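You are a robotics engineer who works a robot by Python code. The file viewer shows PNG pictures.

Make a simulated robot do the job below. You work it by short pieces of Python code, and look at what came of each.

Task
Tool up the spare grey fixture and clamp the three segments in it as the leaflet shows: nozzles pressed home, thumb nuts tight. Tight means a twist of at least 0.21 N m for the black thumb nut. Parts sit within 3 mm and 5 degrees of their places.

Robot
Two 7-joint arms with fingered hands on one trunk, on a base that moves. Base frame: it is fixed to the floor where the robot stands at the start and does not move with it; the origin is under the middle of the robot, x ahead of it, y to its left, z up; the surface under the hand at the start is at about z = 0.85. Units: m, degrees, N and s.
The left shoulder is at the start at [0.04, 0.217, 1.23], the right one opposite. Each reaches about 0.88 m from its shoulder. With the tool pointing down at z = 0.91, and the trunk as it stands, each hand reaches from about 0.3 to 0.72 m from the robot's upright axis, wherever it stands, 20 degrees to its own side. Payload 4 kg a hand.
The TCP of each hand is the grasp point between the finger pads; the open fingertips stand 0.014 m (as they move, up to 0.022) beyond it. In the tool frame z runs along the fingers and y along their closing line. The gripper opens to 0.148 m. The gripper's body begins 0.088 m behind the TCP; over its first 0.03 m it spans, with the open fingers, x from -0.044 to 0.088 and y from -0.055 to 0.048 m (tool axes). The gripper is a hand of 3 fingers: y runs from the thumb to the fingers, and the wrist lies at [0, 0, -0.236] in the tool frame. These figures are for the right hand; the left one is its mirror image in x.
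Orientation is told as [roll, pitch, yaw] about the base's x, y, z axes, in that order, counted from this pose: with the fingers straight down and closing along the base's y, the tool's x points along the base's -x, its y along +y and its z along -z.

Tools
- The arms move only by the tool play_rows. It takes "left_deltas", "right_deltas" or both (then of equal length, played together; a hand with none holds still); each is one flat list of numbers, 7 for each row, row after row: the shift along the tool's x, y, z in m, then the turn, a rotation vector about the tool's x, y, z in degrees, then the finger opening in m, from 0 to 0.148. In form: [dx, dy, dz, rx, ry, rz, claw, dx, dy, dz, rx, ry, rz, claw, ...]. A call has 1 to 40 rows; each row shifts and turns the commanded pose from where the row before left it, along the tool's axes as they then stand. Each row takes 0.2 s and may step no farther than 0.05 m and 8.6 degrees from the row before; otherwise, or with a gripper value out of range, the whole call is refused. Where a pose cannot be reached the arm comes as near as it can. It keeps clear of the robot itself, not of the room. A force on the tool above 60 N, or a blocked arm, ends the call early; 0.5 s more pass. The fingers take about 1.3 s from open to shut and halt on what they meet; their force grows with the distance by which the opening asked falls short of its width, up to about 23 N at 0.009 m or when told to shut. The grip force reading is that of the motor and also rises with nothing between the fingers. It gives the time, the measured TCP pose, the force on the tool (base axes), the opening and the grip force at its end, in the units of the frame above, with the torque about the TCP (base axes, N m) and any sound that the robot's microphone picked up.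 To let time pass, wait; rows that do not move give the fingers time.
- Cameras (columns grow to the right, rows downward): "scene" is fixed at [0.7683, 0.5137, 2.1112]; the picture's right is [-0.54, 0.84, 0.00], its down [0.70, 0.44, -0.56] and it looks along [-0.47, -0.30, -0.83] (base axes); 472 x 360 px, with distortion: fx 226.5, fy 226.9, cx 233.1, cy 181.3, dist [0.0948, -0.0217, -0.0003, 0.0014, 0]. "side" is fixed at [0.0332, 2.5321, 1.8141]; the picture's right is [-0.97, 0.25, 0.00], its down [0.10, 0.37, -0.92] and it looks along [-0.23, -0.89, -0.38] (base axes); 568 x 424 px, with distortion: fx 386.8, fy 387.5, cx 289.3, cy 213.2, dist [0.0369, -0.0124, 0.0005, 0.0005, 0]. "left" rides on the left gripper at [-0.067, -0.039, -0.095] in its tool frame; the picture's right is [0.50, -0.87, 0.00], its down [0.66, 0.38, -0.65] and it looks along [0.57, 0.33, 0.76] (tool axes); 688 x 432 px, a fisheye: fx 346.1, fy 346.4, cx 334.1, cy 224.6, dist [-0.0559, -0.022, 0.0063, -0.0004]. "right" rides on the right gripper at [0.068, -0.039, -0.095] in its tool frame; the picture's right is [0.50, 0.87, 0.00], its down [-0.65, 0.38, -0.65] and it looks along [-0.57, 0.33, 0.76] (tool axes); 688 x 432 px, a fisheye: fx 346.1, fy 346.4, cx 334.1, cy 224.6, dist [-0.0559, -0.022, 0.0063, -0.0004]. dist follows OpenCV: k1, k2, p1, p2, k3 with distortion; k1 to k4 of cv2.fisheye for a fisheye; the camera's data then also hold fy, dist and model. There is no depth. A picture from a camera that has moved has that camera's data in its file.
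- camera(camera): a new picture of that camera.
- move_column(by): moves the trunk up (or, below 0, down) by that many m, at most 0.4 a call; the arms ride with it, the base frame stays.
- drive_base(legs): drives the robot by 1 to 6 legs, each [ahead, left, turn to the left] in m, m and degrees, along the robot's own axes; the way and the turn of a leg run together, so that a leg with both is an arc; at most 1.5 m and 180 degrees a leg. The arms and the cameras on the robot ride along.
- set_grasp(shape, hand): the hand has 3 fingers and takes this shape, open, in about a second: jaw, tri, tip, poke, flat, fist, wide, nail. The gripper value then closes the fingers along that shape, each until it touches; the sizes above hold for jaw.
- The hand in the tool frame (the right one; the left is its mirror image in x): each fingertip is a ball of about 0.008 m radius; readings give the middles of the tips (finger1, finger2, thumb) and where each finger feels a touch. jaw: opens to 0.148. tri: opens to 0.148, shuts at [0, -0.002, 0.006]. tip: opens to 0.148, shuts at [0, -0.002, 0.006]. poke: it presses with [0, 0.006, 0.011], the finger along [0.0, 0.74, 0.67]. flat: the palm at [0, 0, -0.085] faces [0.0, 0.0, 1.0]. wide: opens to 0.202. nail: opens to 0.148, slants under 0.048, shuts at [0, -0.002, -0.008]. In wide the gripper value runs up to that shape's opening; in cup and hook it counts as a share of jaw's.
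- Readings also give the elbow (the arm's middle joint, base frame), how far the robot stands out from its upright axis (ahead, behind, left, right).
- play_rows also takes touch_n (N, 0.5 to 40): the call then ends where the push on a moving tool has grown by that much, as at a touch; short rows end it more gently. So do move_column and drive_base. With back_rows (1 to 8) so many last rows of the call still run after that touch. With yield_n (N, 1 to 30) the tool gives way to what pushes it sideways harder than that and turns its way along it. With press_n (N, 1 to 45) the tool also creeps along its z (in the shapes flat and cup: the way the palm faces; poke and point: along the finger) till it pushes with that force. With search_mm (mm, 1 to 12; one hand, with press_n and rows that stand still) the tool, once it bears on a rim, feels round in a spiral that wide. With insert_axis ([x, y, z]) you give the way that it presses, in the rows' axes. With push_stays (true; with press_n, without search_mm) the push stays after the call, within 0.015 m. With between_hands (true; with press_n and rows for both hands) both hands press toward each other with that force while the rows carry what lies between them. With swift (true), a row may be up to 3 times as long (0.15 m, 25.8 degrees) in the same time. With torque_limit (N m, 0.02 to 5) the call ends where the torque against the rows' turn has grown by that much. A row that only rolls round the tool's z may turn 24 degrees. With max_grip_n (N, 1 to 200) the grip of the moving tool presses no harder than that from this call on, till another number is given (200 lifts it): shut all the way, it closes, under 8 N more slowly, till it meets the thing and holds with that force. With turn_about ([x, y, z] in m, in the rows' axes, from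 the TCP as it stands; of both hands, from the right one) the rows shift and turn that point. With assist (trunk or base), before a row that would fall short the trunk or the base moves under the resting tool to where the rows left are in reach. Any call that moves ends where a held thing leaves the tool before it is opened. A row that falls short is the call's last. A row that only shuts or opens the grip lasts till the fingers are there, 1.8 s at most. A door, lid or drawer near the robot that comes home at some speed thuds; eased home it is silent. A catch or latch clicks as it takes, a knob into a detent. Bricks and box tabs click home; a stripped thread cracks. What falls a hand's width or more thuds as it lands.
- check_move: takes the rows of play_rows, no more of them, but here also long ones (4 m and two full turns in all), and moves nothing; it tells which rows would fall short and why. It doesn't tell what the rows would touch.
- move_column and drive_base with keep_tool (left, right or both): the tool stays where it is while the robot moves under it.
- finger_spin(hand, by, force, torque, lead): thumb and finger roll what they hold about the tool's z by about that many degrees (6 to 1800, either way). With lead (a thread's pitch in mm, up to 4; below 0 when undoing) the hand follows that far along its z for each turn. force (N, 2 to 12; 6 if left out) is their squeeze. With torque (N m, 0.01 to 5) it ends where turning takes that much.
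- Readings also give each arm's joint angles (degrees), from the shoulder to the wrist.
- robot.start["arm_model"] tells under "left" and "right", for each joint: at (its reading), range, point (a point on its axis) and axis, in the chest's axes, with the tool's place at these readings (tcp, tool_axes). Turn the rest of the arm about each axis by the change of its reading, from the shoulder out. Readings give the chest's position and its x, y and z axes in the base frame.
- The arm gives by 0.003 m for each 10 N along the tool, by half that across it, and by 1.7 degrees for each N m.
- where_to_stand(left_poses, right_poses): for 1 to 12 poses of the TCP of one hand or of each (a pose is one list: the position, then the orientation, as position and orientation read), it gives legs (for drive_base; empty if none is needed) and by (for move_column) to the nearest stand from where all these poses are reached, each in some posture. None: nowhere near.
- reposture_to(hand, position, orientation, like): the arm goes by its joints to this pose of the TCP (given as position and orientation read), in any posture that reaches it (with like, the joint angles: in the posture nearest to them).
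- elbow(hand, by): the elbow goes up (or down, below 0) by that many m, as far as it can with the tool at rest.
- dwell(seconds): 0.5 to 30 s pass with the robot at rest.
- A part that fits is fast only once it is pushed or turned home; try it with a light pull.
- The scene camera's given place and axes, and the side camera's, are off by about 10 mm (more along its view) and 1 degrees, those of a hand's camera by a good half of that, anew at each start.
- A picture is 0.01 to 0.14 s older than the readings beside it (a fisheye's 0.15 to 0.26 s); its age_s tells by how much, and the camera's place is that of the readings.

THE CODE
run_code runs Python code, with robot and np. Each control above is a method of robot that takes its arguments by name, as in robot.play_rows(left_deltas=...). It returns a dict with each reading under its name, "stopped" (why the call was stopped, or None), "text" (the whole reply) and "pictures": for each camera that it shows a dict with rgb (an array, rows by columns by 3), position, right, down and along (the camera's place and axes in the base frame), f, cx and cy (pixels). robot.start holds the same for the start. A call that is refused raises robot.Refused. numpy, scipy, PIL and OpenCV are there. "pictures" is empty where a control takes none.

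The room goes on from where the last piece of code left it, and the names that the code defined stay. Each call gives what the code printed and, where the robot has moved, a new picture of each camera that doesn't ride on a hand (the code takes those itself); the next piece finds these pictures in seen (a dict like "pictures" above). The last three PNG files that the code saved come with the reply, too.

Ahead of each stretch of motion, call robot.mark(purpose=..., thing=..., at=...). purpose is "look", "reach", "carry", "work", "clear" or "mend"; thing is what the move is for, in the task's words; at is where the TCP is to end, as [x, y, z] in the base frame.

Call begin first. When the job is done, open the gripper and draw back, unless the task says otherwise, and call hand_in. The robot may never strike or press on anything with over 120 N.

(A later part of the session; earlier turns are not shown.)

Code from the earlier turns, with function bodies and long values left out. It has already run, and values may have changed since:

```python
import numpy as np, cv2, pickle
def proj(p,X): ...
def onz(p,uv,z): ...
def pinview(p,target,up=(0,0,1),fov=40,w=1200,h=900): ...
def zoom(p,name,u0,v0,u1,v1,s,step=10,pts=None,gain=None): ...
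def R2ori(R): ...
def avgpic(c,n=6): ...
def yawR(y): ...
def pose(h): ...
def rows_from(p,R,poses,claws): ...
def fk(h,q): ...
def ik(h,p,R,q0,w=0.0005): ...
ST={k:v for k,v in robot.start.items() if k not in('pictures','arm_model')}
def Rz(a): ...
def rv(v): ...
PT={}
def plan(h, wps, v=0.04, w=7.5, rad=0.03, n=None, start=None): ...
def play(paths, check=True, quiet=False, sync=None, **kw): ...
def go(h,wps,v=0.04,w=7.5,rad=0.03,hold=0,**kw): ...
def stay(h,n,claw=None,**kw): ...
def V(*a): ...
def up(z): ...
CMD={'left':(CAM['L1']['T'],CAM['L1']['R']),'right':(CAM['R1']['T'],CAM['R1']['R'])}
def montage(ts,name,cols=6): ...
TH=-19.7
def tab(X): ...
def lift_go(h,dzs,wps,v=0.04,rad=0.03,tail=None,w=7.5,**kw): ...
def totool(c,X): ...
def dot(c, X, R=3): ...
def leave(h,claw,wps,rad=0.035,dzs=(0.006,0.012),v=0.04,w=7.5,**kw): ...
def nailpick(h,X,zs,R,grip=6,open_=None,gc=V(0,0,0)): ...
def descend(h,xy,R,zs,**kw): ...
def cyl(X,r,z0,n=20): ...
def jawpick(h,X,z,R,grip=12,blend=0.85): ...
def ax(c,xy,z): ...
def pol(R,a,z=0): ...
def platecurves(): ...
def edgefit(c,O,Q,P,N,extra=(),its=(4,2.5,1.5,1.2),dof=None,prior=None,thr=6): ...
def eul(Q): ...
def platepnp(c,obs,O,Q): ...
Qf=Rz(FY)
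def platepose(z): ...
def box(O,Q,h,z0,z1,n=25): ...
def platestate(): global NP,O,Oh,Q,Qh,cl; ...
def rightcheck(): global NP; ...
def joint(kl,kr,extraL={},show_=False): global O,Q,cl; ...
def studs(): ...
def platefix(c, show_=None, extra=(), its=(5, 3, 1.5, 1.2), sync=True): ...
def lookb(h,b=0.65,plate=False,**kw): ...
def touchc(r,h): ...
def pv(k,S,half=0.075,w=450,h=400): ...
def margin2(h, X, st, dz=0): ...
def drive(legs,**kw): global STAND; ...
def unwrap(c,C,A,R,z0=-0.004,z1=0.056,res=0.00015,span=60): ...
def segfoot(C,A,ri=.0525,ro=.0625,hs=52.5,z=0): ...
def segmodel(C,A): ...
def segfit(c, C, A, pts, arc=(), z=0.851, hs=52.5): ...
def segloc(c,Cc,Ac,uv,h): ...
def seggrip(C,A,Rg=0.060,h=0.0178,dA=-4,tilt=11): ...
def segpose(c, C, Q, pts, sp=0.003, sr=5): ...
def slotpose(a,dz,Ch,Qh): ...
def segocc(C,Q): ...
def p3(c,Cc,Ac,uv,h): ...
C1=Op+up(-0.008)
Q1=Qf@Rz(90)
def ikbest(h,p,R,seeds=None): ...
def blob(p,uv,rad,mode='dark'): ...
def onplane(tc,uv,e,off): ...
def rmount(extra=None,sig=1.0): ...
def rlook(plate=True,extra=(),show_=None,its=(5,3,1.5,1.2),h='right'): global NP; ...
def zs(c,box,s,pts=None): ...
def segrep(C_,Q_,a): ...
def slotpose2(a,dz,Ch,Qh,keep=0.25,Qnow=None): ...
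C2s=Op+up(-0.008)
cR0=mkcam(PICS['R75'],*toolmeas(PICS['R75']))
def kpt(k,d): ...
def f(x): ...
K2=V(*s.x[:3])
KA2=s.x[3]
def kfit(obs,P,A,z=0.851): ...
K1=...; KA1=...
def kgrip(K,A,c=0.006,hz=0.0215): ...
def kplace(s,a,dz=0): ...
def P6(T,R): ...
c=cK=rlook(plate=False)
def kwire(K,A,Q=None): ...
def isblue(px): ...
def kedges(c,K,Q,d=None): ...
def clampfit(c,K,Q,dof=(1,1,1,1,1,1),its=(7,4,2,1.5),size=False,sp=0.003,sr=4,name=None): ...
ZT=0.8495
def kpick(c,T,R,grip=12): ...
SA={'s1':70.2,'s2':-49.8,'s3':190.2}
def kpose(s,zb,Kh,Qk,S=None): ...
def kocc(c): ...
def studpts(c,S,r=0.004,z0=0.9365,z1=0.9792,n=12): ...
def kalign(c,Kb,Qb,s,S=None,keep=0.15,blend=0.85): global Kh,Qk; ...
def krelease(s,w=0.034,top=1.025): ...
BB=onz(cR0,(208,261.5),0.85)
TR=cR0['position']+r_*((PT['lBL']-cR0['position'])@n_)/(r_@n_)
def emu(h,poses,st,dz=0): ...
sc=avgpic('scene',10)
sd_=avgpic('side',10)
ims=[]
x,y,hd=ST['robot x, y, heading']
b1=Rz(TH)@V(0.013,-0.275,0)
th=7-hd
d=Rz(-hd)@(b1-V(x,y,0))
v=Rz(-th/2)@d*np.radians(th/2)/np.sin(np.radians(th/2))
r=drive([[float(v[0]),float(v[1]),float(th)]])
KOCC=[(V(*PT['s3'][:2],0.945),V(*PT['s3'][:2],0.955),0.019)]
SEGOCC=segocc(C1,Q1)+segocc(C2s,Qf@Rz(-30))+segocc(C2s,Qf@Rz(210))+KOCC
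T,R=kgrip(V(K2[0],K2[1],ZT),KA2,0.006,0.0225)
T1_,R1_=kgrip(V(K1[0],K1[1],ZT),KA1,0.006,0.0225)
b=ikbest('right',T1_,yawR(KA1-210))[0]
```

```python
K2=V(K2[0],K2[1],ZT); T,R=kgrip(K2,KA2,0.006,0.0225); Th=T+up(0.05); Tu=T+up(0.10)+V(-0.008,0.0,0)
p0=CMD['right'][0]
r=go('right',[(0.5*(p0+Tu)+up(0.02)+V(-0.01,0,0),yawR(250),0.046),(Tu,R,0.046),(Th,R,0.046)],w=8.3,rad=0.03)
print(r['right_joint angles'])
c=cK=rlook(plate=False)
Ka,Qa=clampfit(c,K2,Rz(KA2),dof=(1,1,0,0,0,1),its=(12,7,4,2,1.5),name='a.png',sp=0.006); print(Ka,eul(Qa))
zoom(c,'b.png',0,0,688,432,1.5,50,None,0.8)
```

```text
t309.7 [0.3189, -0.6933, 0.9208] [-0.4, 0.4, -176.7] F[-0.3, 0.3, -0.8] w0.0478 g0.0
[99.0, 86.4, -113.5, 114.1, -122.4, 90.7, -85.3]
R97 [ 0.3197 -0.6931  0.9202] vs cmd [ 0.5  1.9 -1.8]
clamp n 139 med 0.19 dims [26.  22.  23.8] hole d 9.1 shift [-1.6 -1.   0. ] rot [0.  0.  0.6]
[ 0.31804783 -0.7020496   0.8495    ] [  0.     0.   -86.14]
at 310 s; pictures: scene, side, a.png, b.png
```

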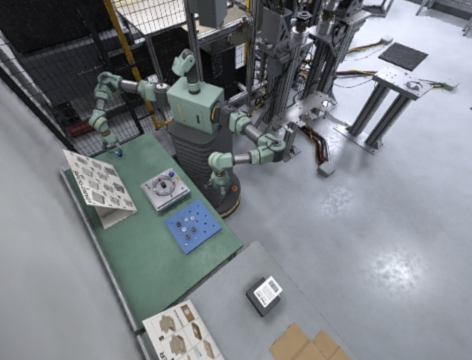

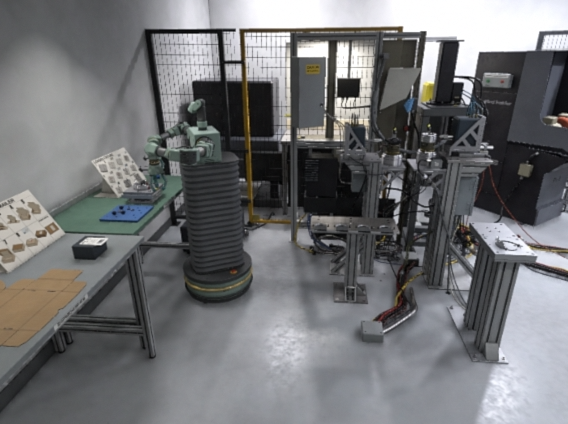

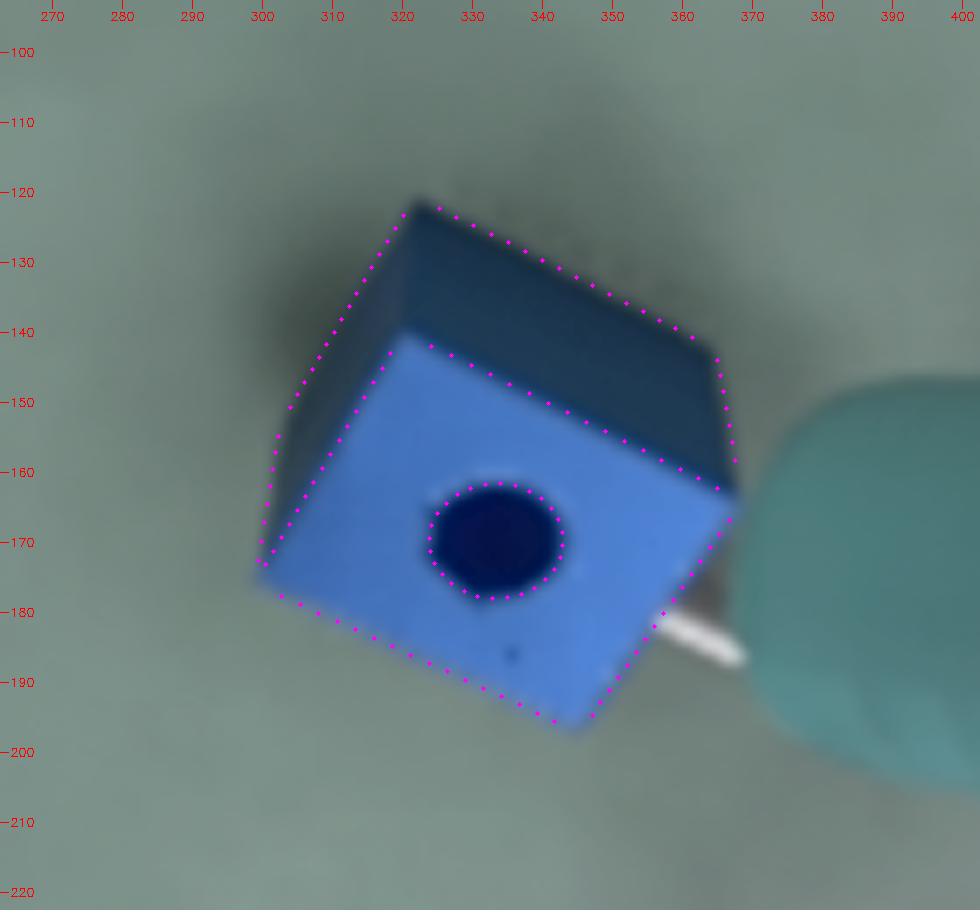

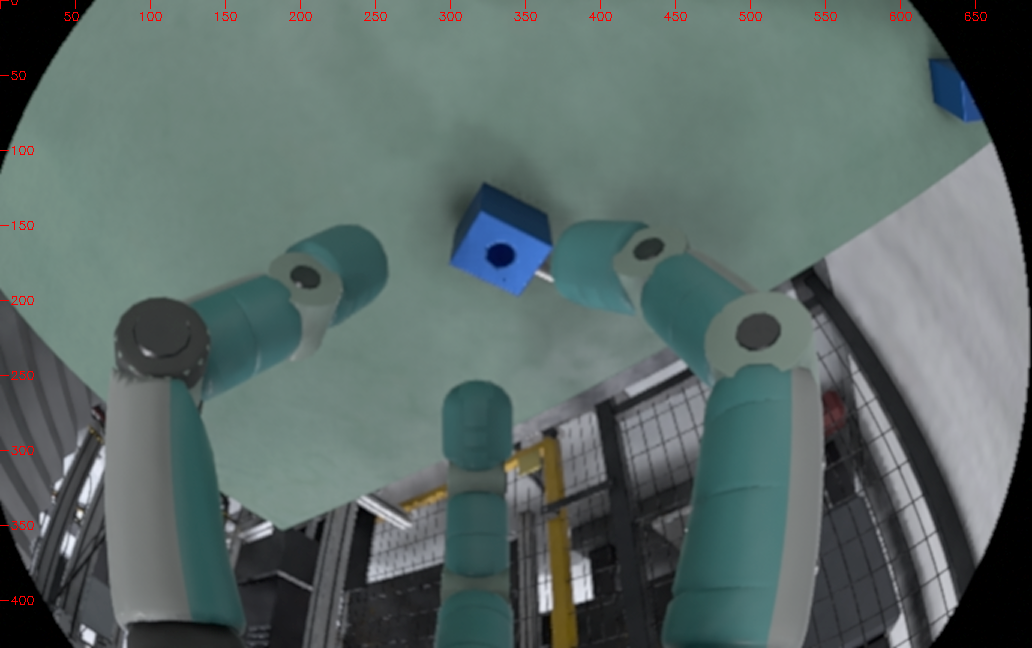

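```python
T,R=kgrip(Ka,eul(Qa)[2],0.0065,0.0228); T=T+R@V(0.0013,0,0)
r=kpick(cK,T,R); print(r['right_fingertips'])
c=cK2=rlook(plate=False)
Kb,Qb=clampfit(c,Ka,Qa,its=(10,6,3,1.5),name='a.png'); print(Kb,eul(Qb),(totool(c,Kb)*1000).round(1))
```

```text
t312.5 [0.3195, -0.6962, 0.8724] [-0.3, 0.2, -176.2] F[0.12, 0.2, -0.1] w0.0325 g11.6 | right_touch: [[0.0115, 0.0061, 0.0027], [-0.0105, 0.0072, 0.0037], [0.0005, -0.0105, 0.003]]
[[0.0161, 0.0066, 0.0028], [-0.017, 0.0073, 0.003], [-0.0011, -0.0157, 0.0019]]
R98 [ 0.3203 -0.6963  0.8711] vs cmd [ 1.4 -0.8 -1.2]
clamp n 105 med 0.19 dims [26.  22.  23.8] hole d 9.6 shift [-0.3  1.9 -0.2] rot [ 1.7 -1.7  0.3]
[ 0.31844004 -0.69941359  0.84932584] [  1.77   1.59 -85.87] [-2.2  3.1 21.7]
at 313 s; pictures: scene, side, a.png
```

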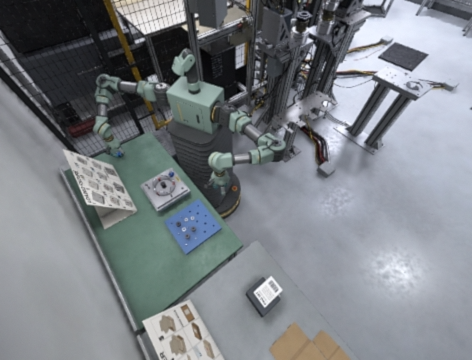

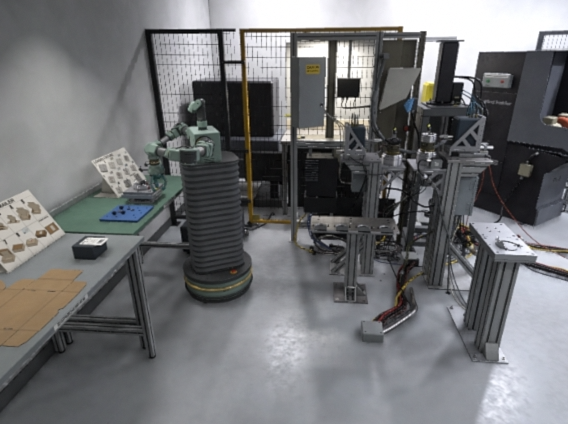

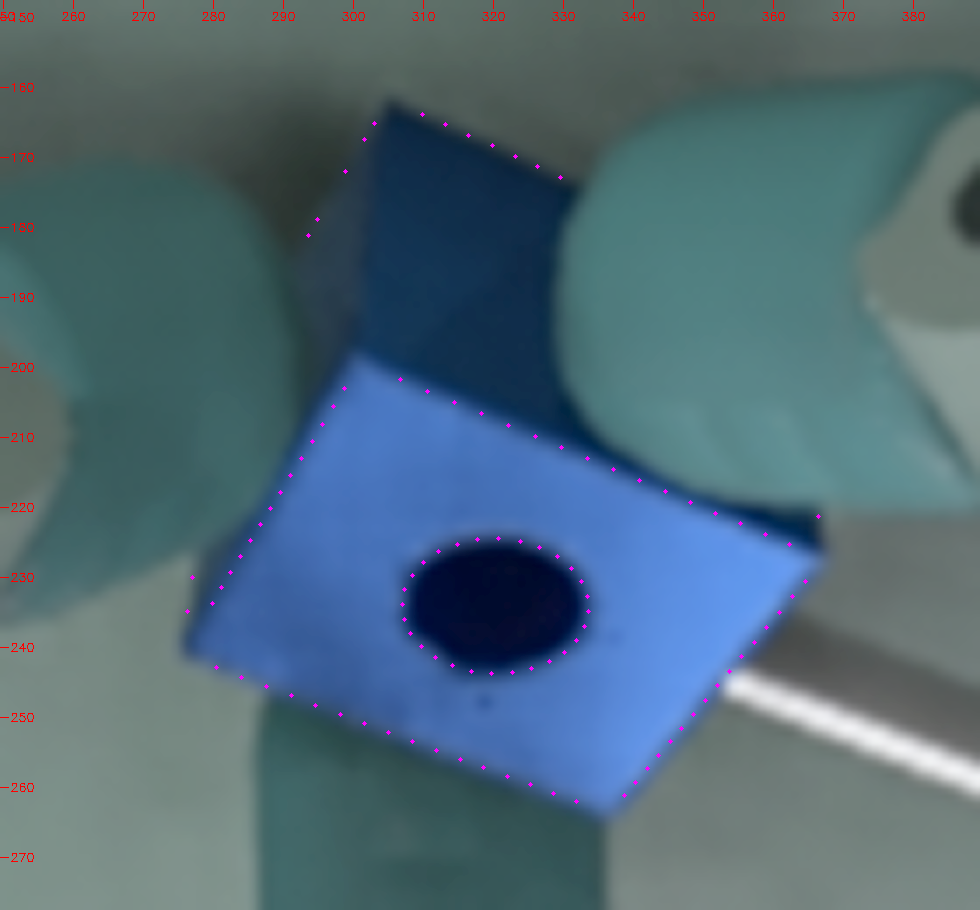

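```python
Kh,Qk=totool(cK2,Kb),cK2['R'].T@Qb; Qk0=cK2['R'].T@Rz(eul(Qb)[2])
T1,R1=kpose('s1',0.986,Kh,Qk0); print(T1,R2ori(R1))
robot.mark(purpose='carry',thing='blue clamp 2',at=[float(x) for x in T1-up(0.0495)])
p0=CMD['right'][0]
wps=[(p0+V(-0.005,0.035,0.155),None,None),(T1+up(0.022),R1,None),(T1,R1,None)]
r=lift_go('right',[0.004,0.01],wps,v=0.04,rad=[0.06,0.015]); print(r['right_joint angles'],r['right_fingertips'])
c=cK3=rlook(extra=kocc,show_='b.png')
Kb,Qb=clampfit(c,c['T']+c['R']@Kh,c['R']@Qk,its=(10,6,3,1.5),name='a.png'); print((Kb-PT['s1'])*1000,eul(Qb),totool(c,Kb)*1000)
zoom(cK3,'c.png',295,120,365,190,10,10,proj(cK3,studpts(cK3,PT['s1'])),0.8)
```

```text
[ 0.41339001 -0.13449661  1.00772643] [ -0.29818388   0.26834508 159.88922793]
t318.1 [0.4126, -0.1346, 1.0101] [-0.5, 0.7, 160.0] F[0.2, 1.0, -0.9] w0.0317 g11.8 | right_touch: [[0.0116, 0.0072, 0.0029], [-0.0114, 0.0078, 0.0025], [0.0, -0.0095, 0.0024]]
[96.8, 2.1, -97.2, 79.4, -114.3, 101.2, -18.0] [[0.0158, 0.0073, 0.0033], [-0.0167, 0.0082, 0.0034], [-0.0011, -0.0157, 0.0019]]
R99 plate fix [ 0.4125 -0.1343  1.0086] [ -0.94   0.73 159.85] moved [-0.8  0.8 -0.2] vs cmd [-0.9  0.2  0.9] [-0.64  0.46 -0.04] (112, 0.09)
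clamp n 99 med 0.26 dims [26.  22.  23.8] hole d 9.1 shift [ 0.7 -0.3  0.3] rot [-2.2  1.7  1.3]
[-0.64810714 -0.87649681  7.83899303] [   1.37   -0.43 -108.51] [-1.78288757  4.23297393 21.44732539]
at 318 s; pictures: scene, side, b.png, a.png, c.png
```

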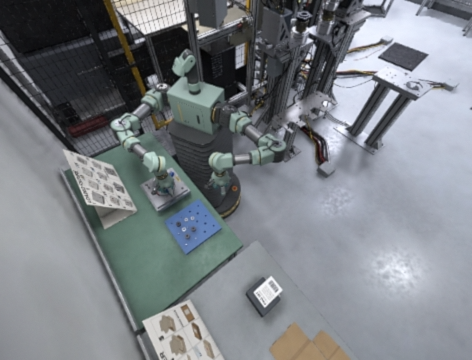

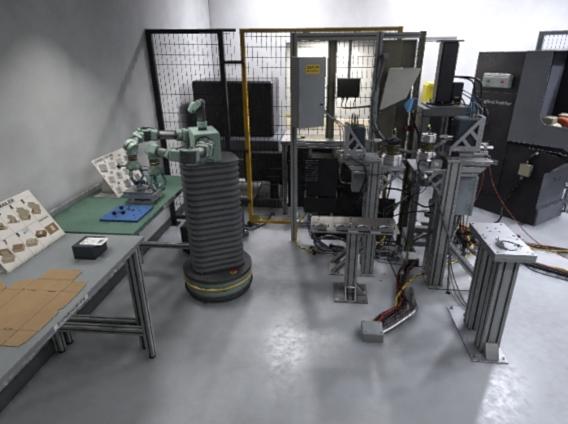

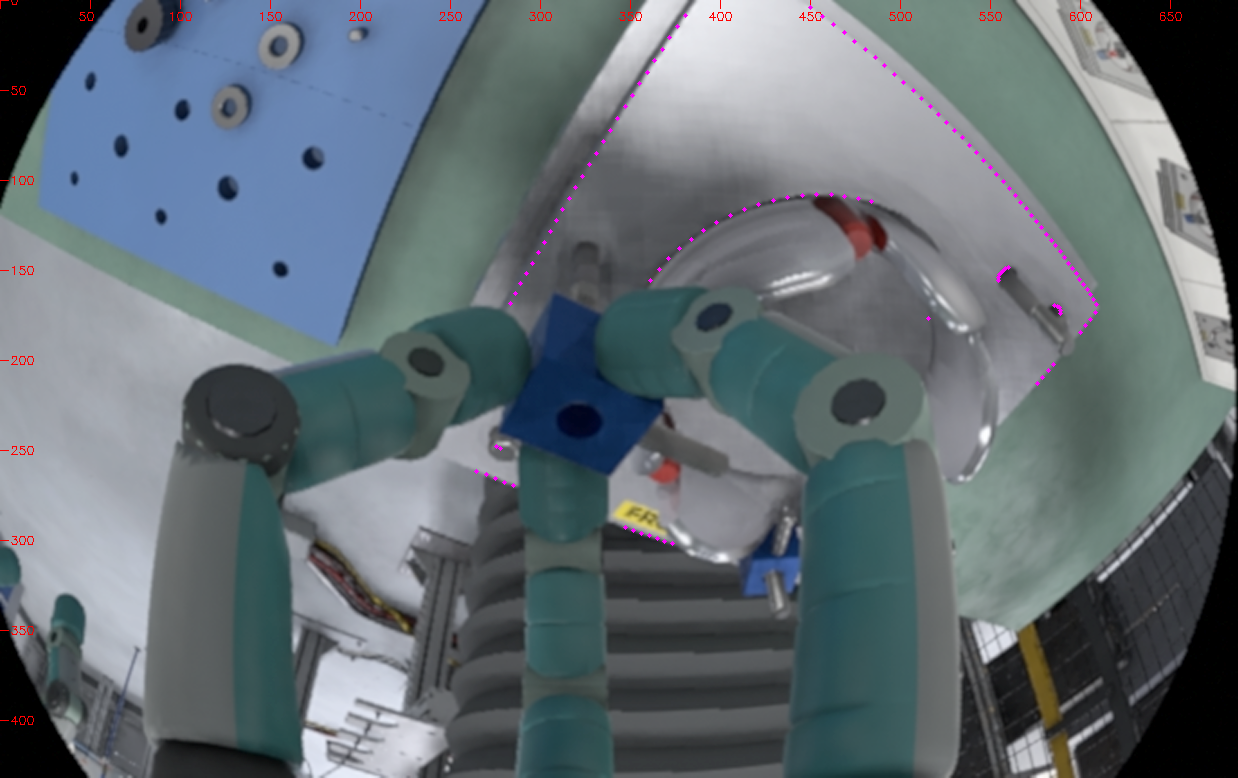

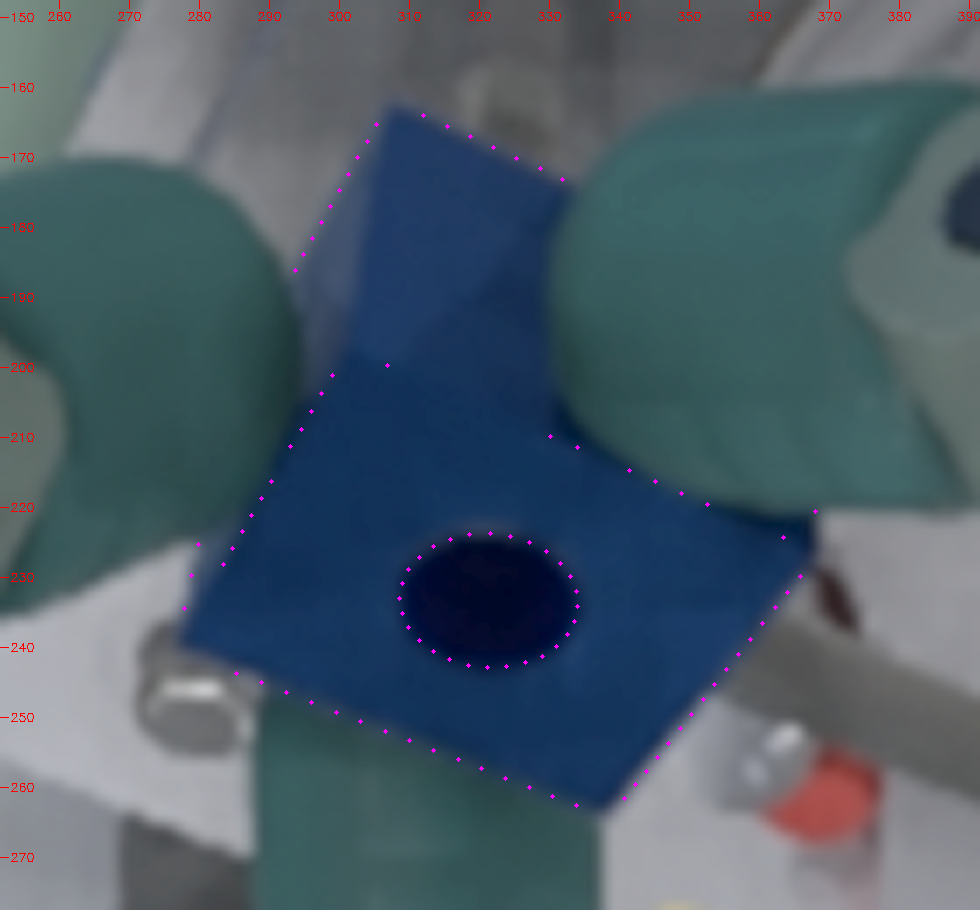

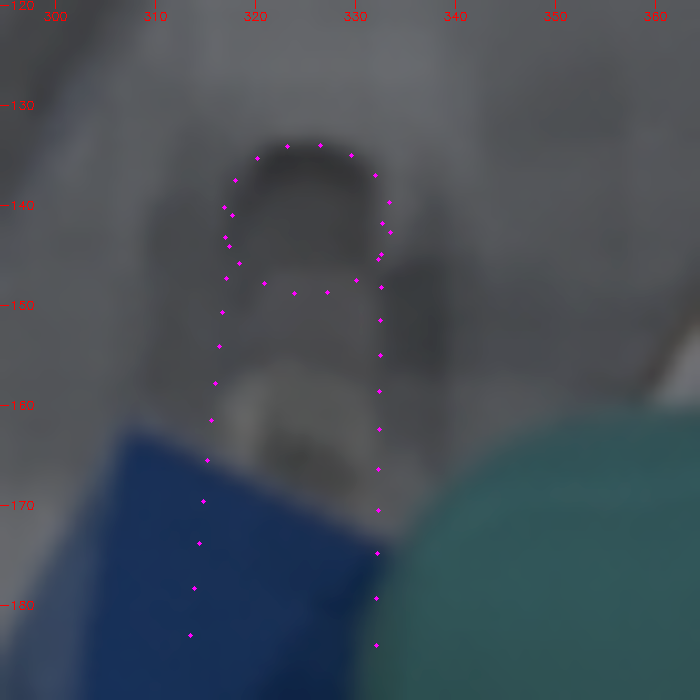

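```python
Tz,R1=kalign(cK3,Kb,Qb,'s1',keep=0.5)
r=play({'right':([(Tz(z),R1) for z in (0.985,0.983,0.981,0.979,0.977,0.975,0.972,0.968)],[0]*8)},touch_n=3)
c=cK4=rlook(extra=kocc)
Kb,Qb=clampfit(c,c['T']+c['R']@Kh,c['R']@Qk,name='a.png'); print((Kb-PT['s1'])*1000,eul(Qb))
```

```text
t320.2 [0.4129, -0.1339, 0.9919] [-0.7, -0.3, 158.9] F[-0.6, -1.2, 0.4] w0.0317 g11.9 | right_touch: [[0.0108, 0.007, 0.0033], [-0.0109, 0.0083, 0.0039], [0.0, -0.0096, 0.0022]]
R100 plate fix [ 0.413  -0.1331  0.9916] [ -1.06  -0.33 158.77] moved [-0.8  0.3  1.5] vs cmd [-0.4  0.6  2.1] [-0.56  0.09  0.17] (135, 0.09)
clamp n 102 med 0.19 dims [26.  22.  23.8] hole d 9.1 shift [-0.3 -0.3  0. ] rot [-1.   0.8 -0.6]
[-1.17285151 -0.10610429 -9.13597801] [-9.0000e-02 -1.5400e+00 -1.1014e+02]
at 320 s; pictures: scene, side, a.png
```

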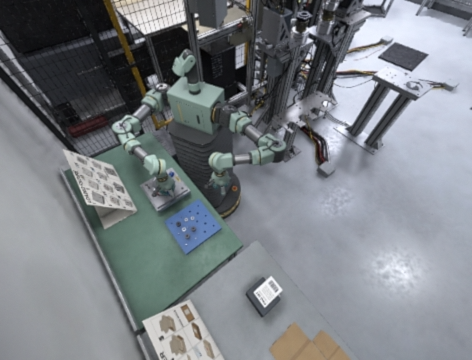

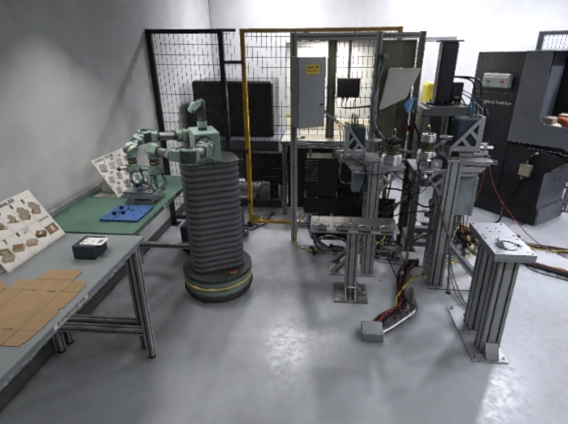

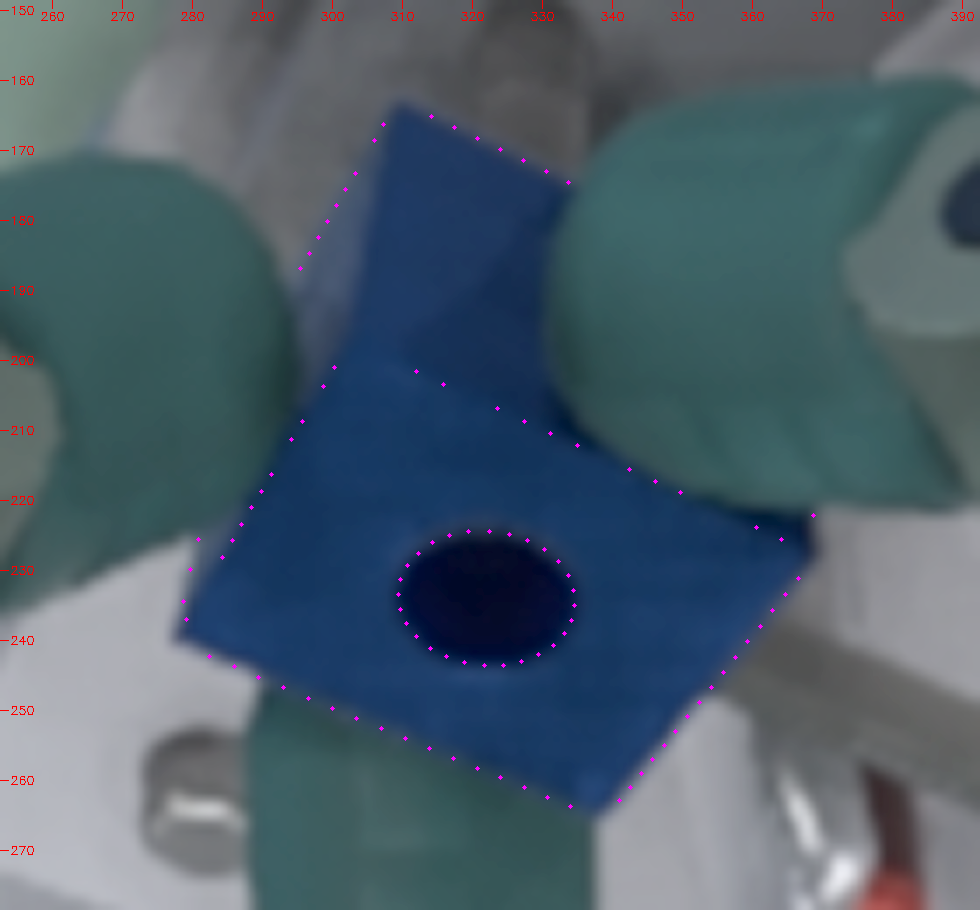

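```python
p0,R1=CMD['right']; R1=rv(pol(1,SA['s1']+270)*np.radians(0.7))@R1; p0=p0+V(0,-0.0004,0)
r=play({'right':([(p0-up(z),R1) for z in (0.003,0.008,0.013,0.018,0.023,0.028,0.031,0.033,0.0345,0.036,0.0375)],[0]*11)},touch_n=4)
r=stay('right',2)
c=cK5=rlook(extra=kocc)
Kb,Qb=clampfit(c,c['T']+c['R']@Kh,c['R']@Qk); print((Kb-V(*PT['s1'][:2],0.9365))*1000,eul(Qb),totool(c,Kb)*1000)
zoom(c,'a.png',220,120,480,340,4.5,20,None,0.7)
```

```text
t322.9 [0.4133, -0.1343, 0.9564] [-1.2, -0.5, 158.8] F[-2.5, 0.3, 1.0] w0.0319 g12.5 STOP stopped in row 11 (right hand): the force on the tool changed by as much as was asked; the commanded pose now  | right_touch: [[0.0098, 0.0074, 0.0028], [-0.0123, 0.008, 0.0032], [0.0002, -0.0089, 0.0017]]
t323.4 [0.4133, -0.1344, 0.9565] [-1.4, -0.4, 158.9] F[-2.28, -0.27, 0.28] w0.0319 g12.0 | right_touch: [[0.0099, 0.0074, 0.0037], [-0.012, 0.0078, 0.0029], [0.0003, -0.0089, 0.0016]]
R101 plate fix [ 0.4133 -0.1333  0.9572] [ -1.72  -0.39 158.79] moved [-0.6  1.2  1. ] vs cmd [-0.   1.   0.8] [-0.52  0.11 -0.01] (141, 0.12)
clamp n 87 med 0.29 dims [26.  22.  23.8] hole d 9.5 shift [-0.4 -0.3  0.5] rot [-0.4  0.5 -0.8]
[-0.85533738  0.09039205 -0.36756025] [-4.0000e-02 -1.9000e-01 -1.1036e+02] [-2.16079646  4.91040205 20.92809019]
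at 323 s; pictures: scene, side, a.png
```

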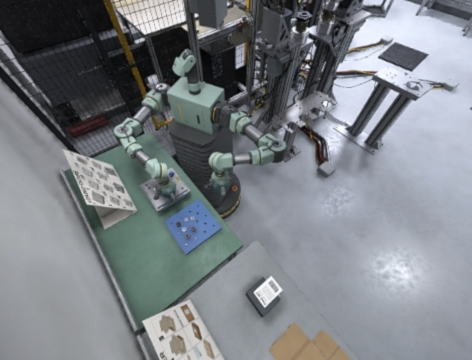

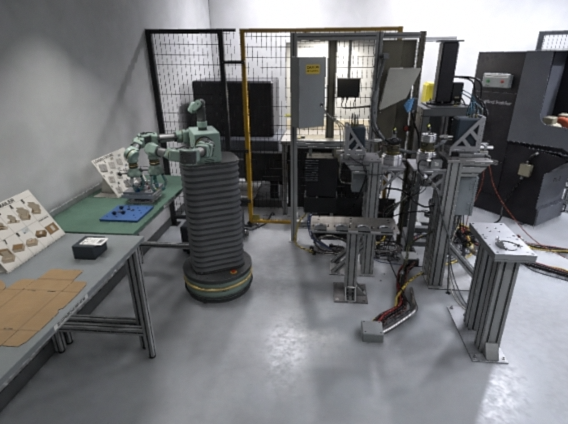

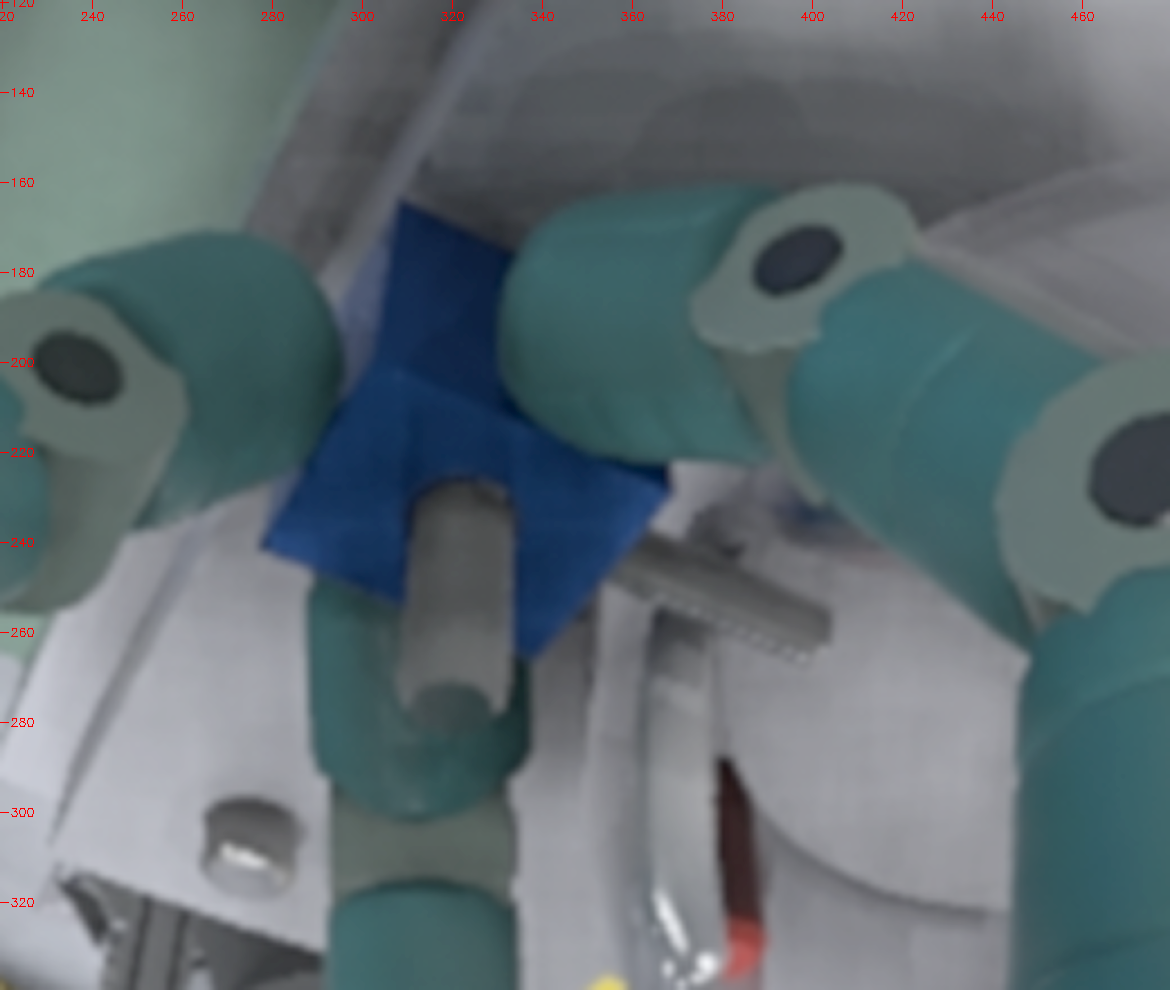

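```python
def krelease(s,w=0.037,top=1.025,off=0.0015):
    p0,R1=CMD['right']; robot.mark(purpose='clear',thing='blue clamp',at=[float(p0[0]),float(p0[1]),top]); o=pol(off,SA[s])
    rows=[(p0,R1),(p0+o*0.5,R1),(p0+o,R1)]+[(p0+o+up(z),R1) for z in (0.004,0.013,0.027,0.044)]; Rl=yawR(R2ori(R1)[2]); p0=p0+o
    rows+=[(V(p0[0],p0[1],top-0.008),Rl),(V(p0[0],p0[1],top),Rl)]
    return play({'right':(rows,[w,w,w,w,w,w,w,0.042,0.046])})
r=krelease('s1')
SEGOCC+=[(V(*PT['s1'][:2],0.945),V(*PT['s1'][:2],0.955),0.019)]
c=cK6=rlook()
Kb,Qb=clampfit(c,V(*PT['s1'][:2],0.9365),Rz(250.2)); print((Kb-V(*PT['s1'][:2],0.9365))*1000,eul(Qb))
zoom(c,'b.png',200,20,640,400,2.5,20,None,0.7)
```

```text
t326.1 [0.4125, -0.1343, 1.0264] [-0.3, 0.0, 158.9] F[-0.3, -0.6, -0.4] w0.0456 g0.1
R102 plate fix [ 0.4124 -0.1325  1.0227] [-7.8000e-01  1.1000e-01  1.5881e+02] moved [-1.6  1.8 -3.3] vs cmd [-1.4  0.4 -2.3] [-0.78  0.11  0.01] (158, 0.11)
clamp n 111 med 0.20 dims [26.  22.  23.8] hole d 6.3 shift [-0.8  0.2 -0.7] rot [-0.5 -0.5 -0.6]
[-0.62319745  0.00261733 -0.69620037] [   0.61   -0.27 -110.45]
at 326 s; pictures: scene, side, b.png
```

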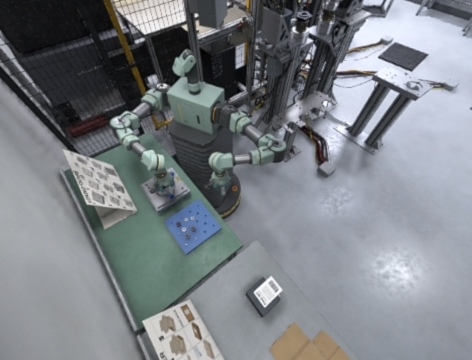

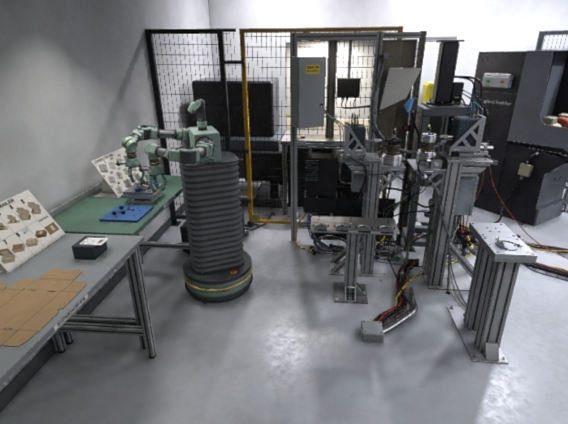

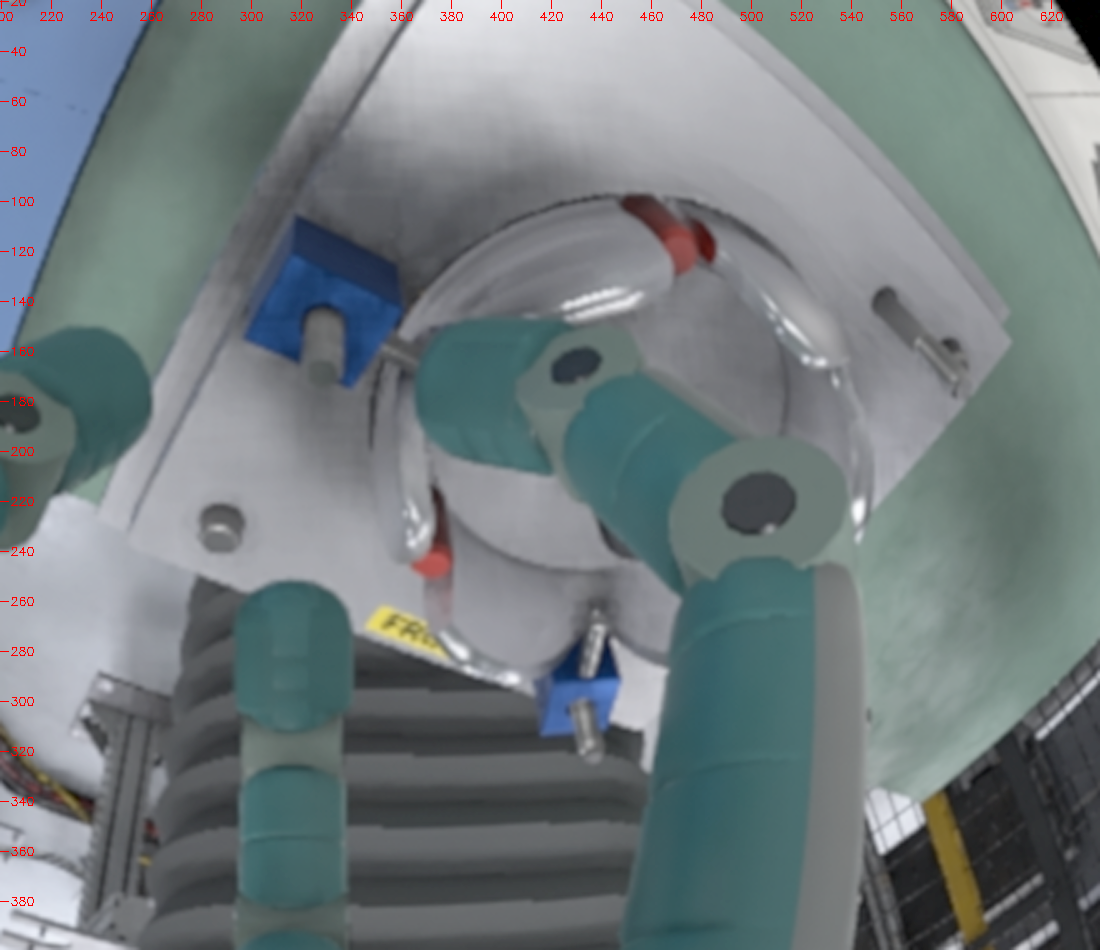

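```python
def ftab(a,l,z): return Rz(TH)@V(a,l,z)
ll=np.linspace(0,1,25)[:,None,None]; tt=np.linspace(0,1,25)[None,:,None]
BLp,BRp,TLp,TRp=PT['lBL'],PT['lBR'],PT['lTL'],TR
LEAF=np.vstack([((1-ll)*((1-tt)*BLp+tt*TLp)+ll*((1-tt)*BRp+tt*TRp)).reshape(-1,3),BB+np.linspace(0,1,20)[:,None]*(TRp-BB),BRp+np.linspace(0,1,60)[:,None]*(TRp-BRp)])
def leafclear(h,poses,q=None):
    q=np.array(ST[h+'_joint angles']) if q is None else q; out=[]
    for p,R in poses:
        q,e=ik(h,p,R,q); _,_,pts=fk(h,q); sg=1 if h=='right' else -1
        sp={'fing':[(p+R@V(0.06*np.cos(a),0.06*np.sin(a),z),0.016) for a in np.radians([30,150,270]) for z in(-0.03,-0.06)],'body':[(p+R@V(0,0,z),0.056) for z in(-0.1,-0.14,-0.18)],'cam':[(p+R@V(0.068*sg,-0.039,-0.1),0.03)],'wrist':[(pts[5],0.06)],'fore':[(pts[5]+t*(pts[3]-pts[5]),0.05) for t in np.linspace(0.15,1,6)]}
        out.append({k:round(min(np.linalg.norm(LEAF-X,axis=1).min()-r_ for X,r_ in v),3) for k,v in sp.items()})
    return {k:min(o[k] for o in out) for k in out[0]},q.round(0)
K1=V(K1[0],K1[1],ZT)
def kgrip2(K,A,c=0.0065,hz=0.0228): return K+pol(-c,A,hz),yawR(A-210)
T,R=kgrip2(K1,KA1); Th=T+up(0.05)+ftab(0,-0.008,0)
wps=[(ftab(0.52,-0.61,1.02),yawR(125),0.046),(ftab(0.70,-0.635,0.97),R,0.046),(Th,R,0.046)]
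ps_,cs=plan('right',wps,v=0.04,rad=[0.12,0.03]); print(len(ps_),leafclear('right',ps_+[(T,R)]))
print(robot.check_move(right_deltas=rows_from(*CMD['right'],ps_+[(T,R)],cs+[0.046]))['text'])
```

```text
23 ({'fing': np.float64(0.027), 'body': np.float64(0.033), 'cam': np.float64(0.082), 'wrist': np.float64(0.027), 'fore': np.float64(0.047)}, array([  79.,   54., -101.,   33., -102.,   87.,  -66.]))
every row is in reach
right fingertips at the last pose, as now bent (base frame): [[0.496, -0.84, 0.867], [0.473, -0.792, 0.867], [0.526, -0.797, 0.867]]
at 326 s; pictures: scene, side
```

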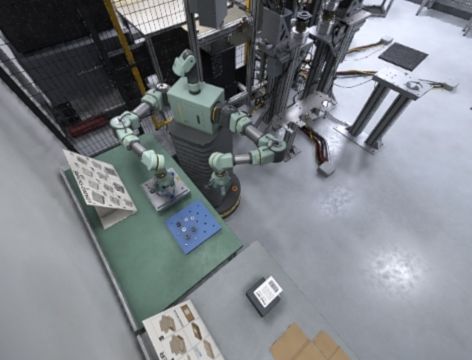

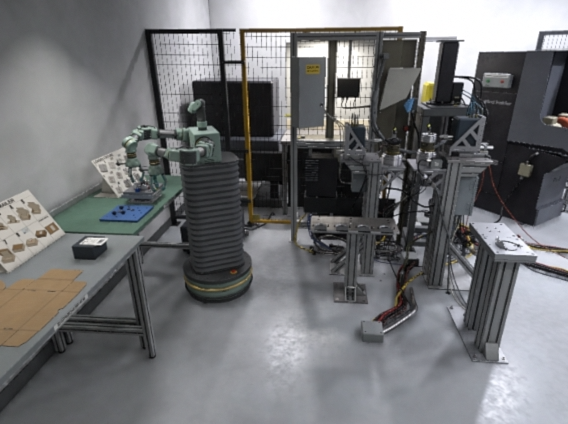

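```python
robot.mark(purpose='reach',thing='blue clamp 3',at=[float(q) for q in T])
r=play({'right':(ps_,cs)}); print(r['right_joint angles'],tab(r['right_elbow']))
c=cK=rlook(plate=False)
Ka,Qa=clampfit(c,K1,Rz(KA1),dof=(1,1,0,0,0,1),its=(16,10,6,3,1.5),name='a.png',sp=0.008); print(Ka,eul(Qa),tab(Ka))
zoom(c,'b.png',0,0,688,432,1.5,50,proj(c,BRp+np.linspace(0,1,30)[:,None]*(TRp-BRp)),0.8)
```

```text
t331.8 [0.494, -0.8197, 0.9212] [-0.4, 0.0, 115.1] F[0.3, -0.2, -0.2] w0.0456 g0.1
[86.3, 59.6, -102.3, 43.7, -107.3, 92.7, -62.9] [ 0.4644 -0.6248  1.2153]
R103 [ 0.4947 -0.8197  0.9205] vs cmd [-1.6 -1.7 -1.8]
clamp n 122 med 0.38 dims [26.  22.  23.8] hole d 9.3 shift [ 0. -1. -0.] rot [ 0.  -0.  -2.3]
[ 0.50441846 -0.81508851  0.8495    ] [  0.     0.   -36.95] [ 0.7497 -0.5973  0.8495]
at 332 s; pictures: scene, side, a.png, b.png
```

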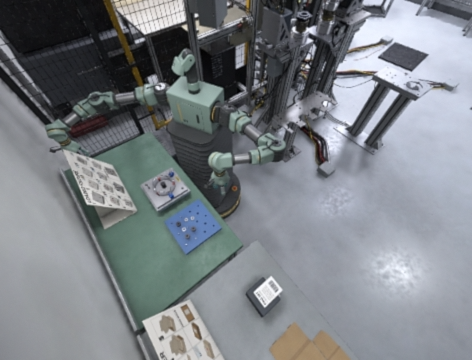

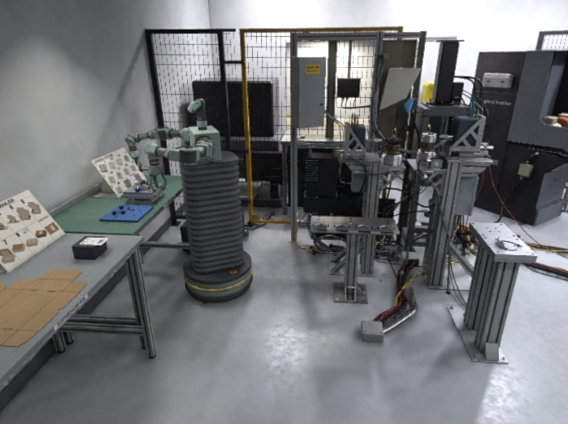

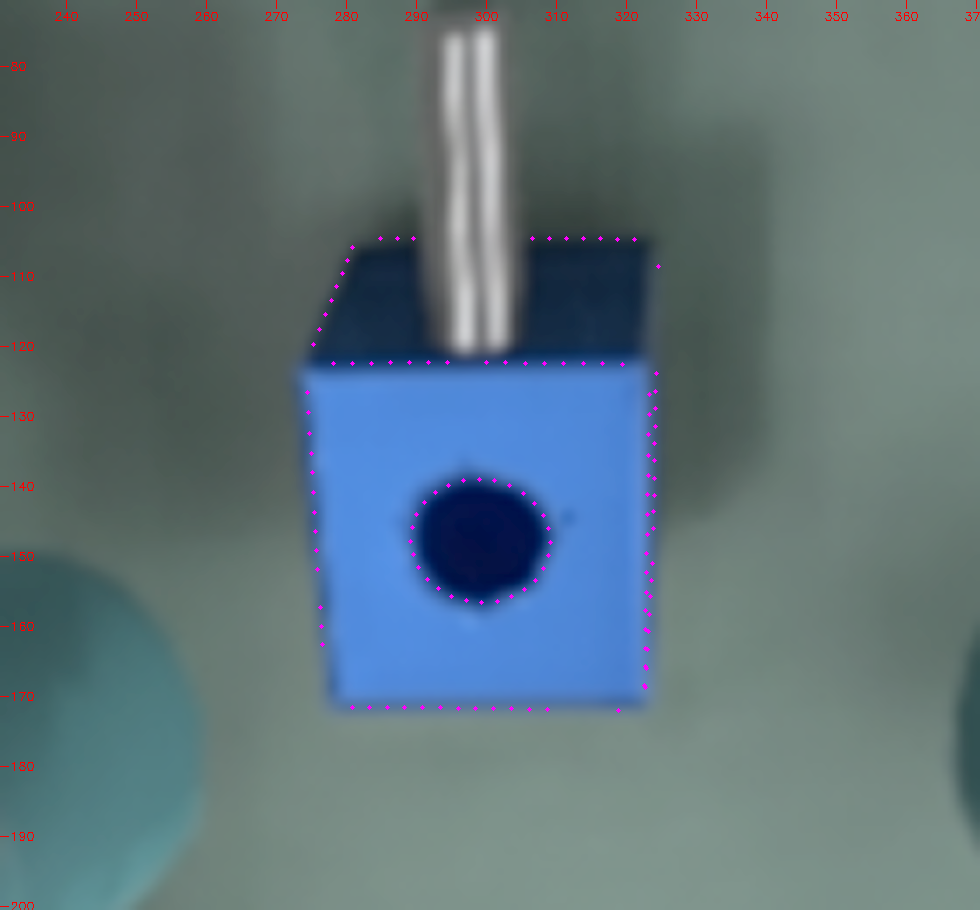

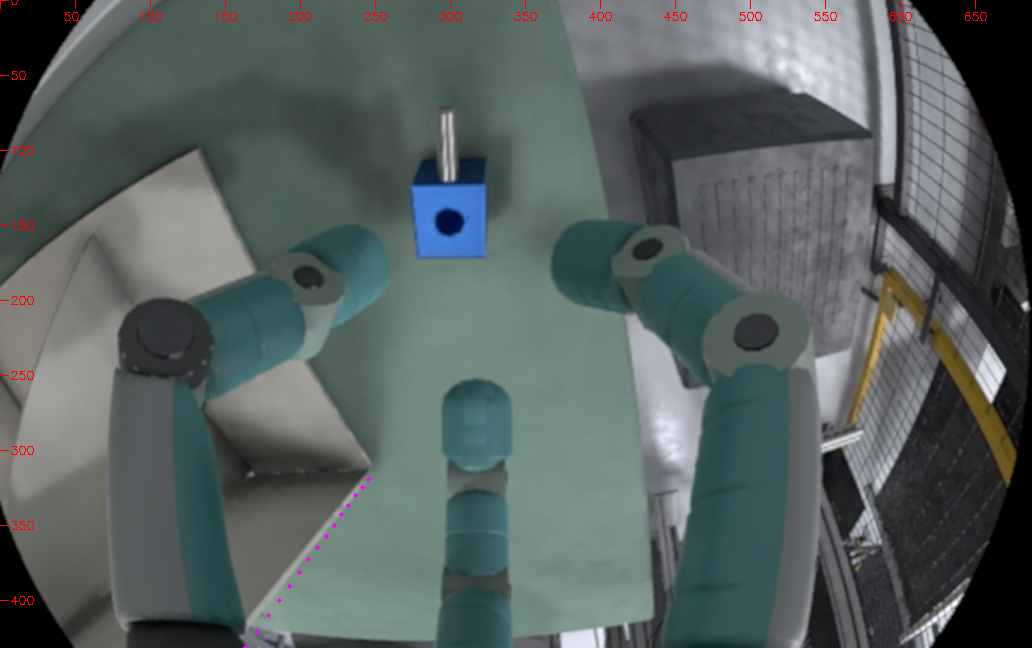

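```python
Ka,Aa=kfit([(cK,{(1,1,1):(273.5,122.7),(1,-1,1):(323,122.2),(-1,-1,1):(323.3,171.7),(-1,1,1):(278,171.7),'h':(299.3,147.7),(1,-1,0):(324,104.5),(1,1,0):(281.5,105)})],Ka,-36,z=ZT)
T,R=kgrip2(Ka,Aa); T=T+R@V(0.0012,0.0003,0); print(leafclear('right',[(T,R)]))
r=kpick(cK,T,R); print(r['right_fingertips'])
c=cK2=rlook(plate=False)
Kb,Qb=clampfit(c,Ka,Rz(Aa),its=(10,6,3,1.5),name='a.png'); print(Kb,eul(Qb),(totool(c,Kb)*1000).round(1))
```

```text
[  0.5044  -0.8152 -35.8394] [ 0.4  0.1 -0.1 -0.1 -0.1 -0.  -0.1  0.1 -0.   0.1  0.3 -0.2 -0.4 -0. ]
({'fing': np.float64(0.03), 'body': np.float64(0.035), 'cam': np.float64(0.086), 'wrist': np.float64(0.029), 'fore': np.float64(0.049)}, array([  78.,   54., -100.,   33., -103.,   88.,  -65.]))
t335.1 [0.4989, -0.8103, 0.8743] [-0.3, -0.2, 114.1] F[0.05, 0.0, 0.02] w0.0281 g0.1
[[0.0205, 0.0118, 0.0056], [-0.0109, 0.0073, 0.0056], [0.0002, -0.0251, 0.007]]
R104 [ 0.4997 -0.8111  0.8735] vs cmd [0.3 1.5 1.2]
clamp n 72 med 0.24 dims [26.  22.  23.8] hole d 8.5 shift [ 1.   1.3 -1.4] rot [-4.  -6.1 -0.1]
[ 0.50792531 -0.81549507  0.84833875] [  0.35  -7.33 -35.95] [ 7.5 -5.6 25.2]
at 336 s; pictures: scene, side, a.png
```

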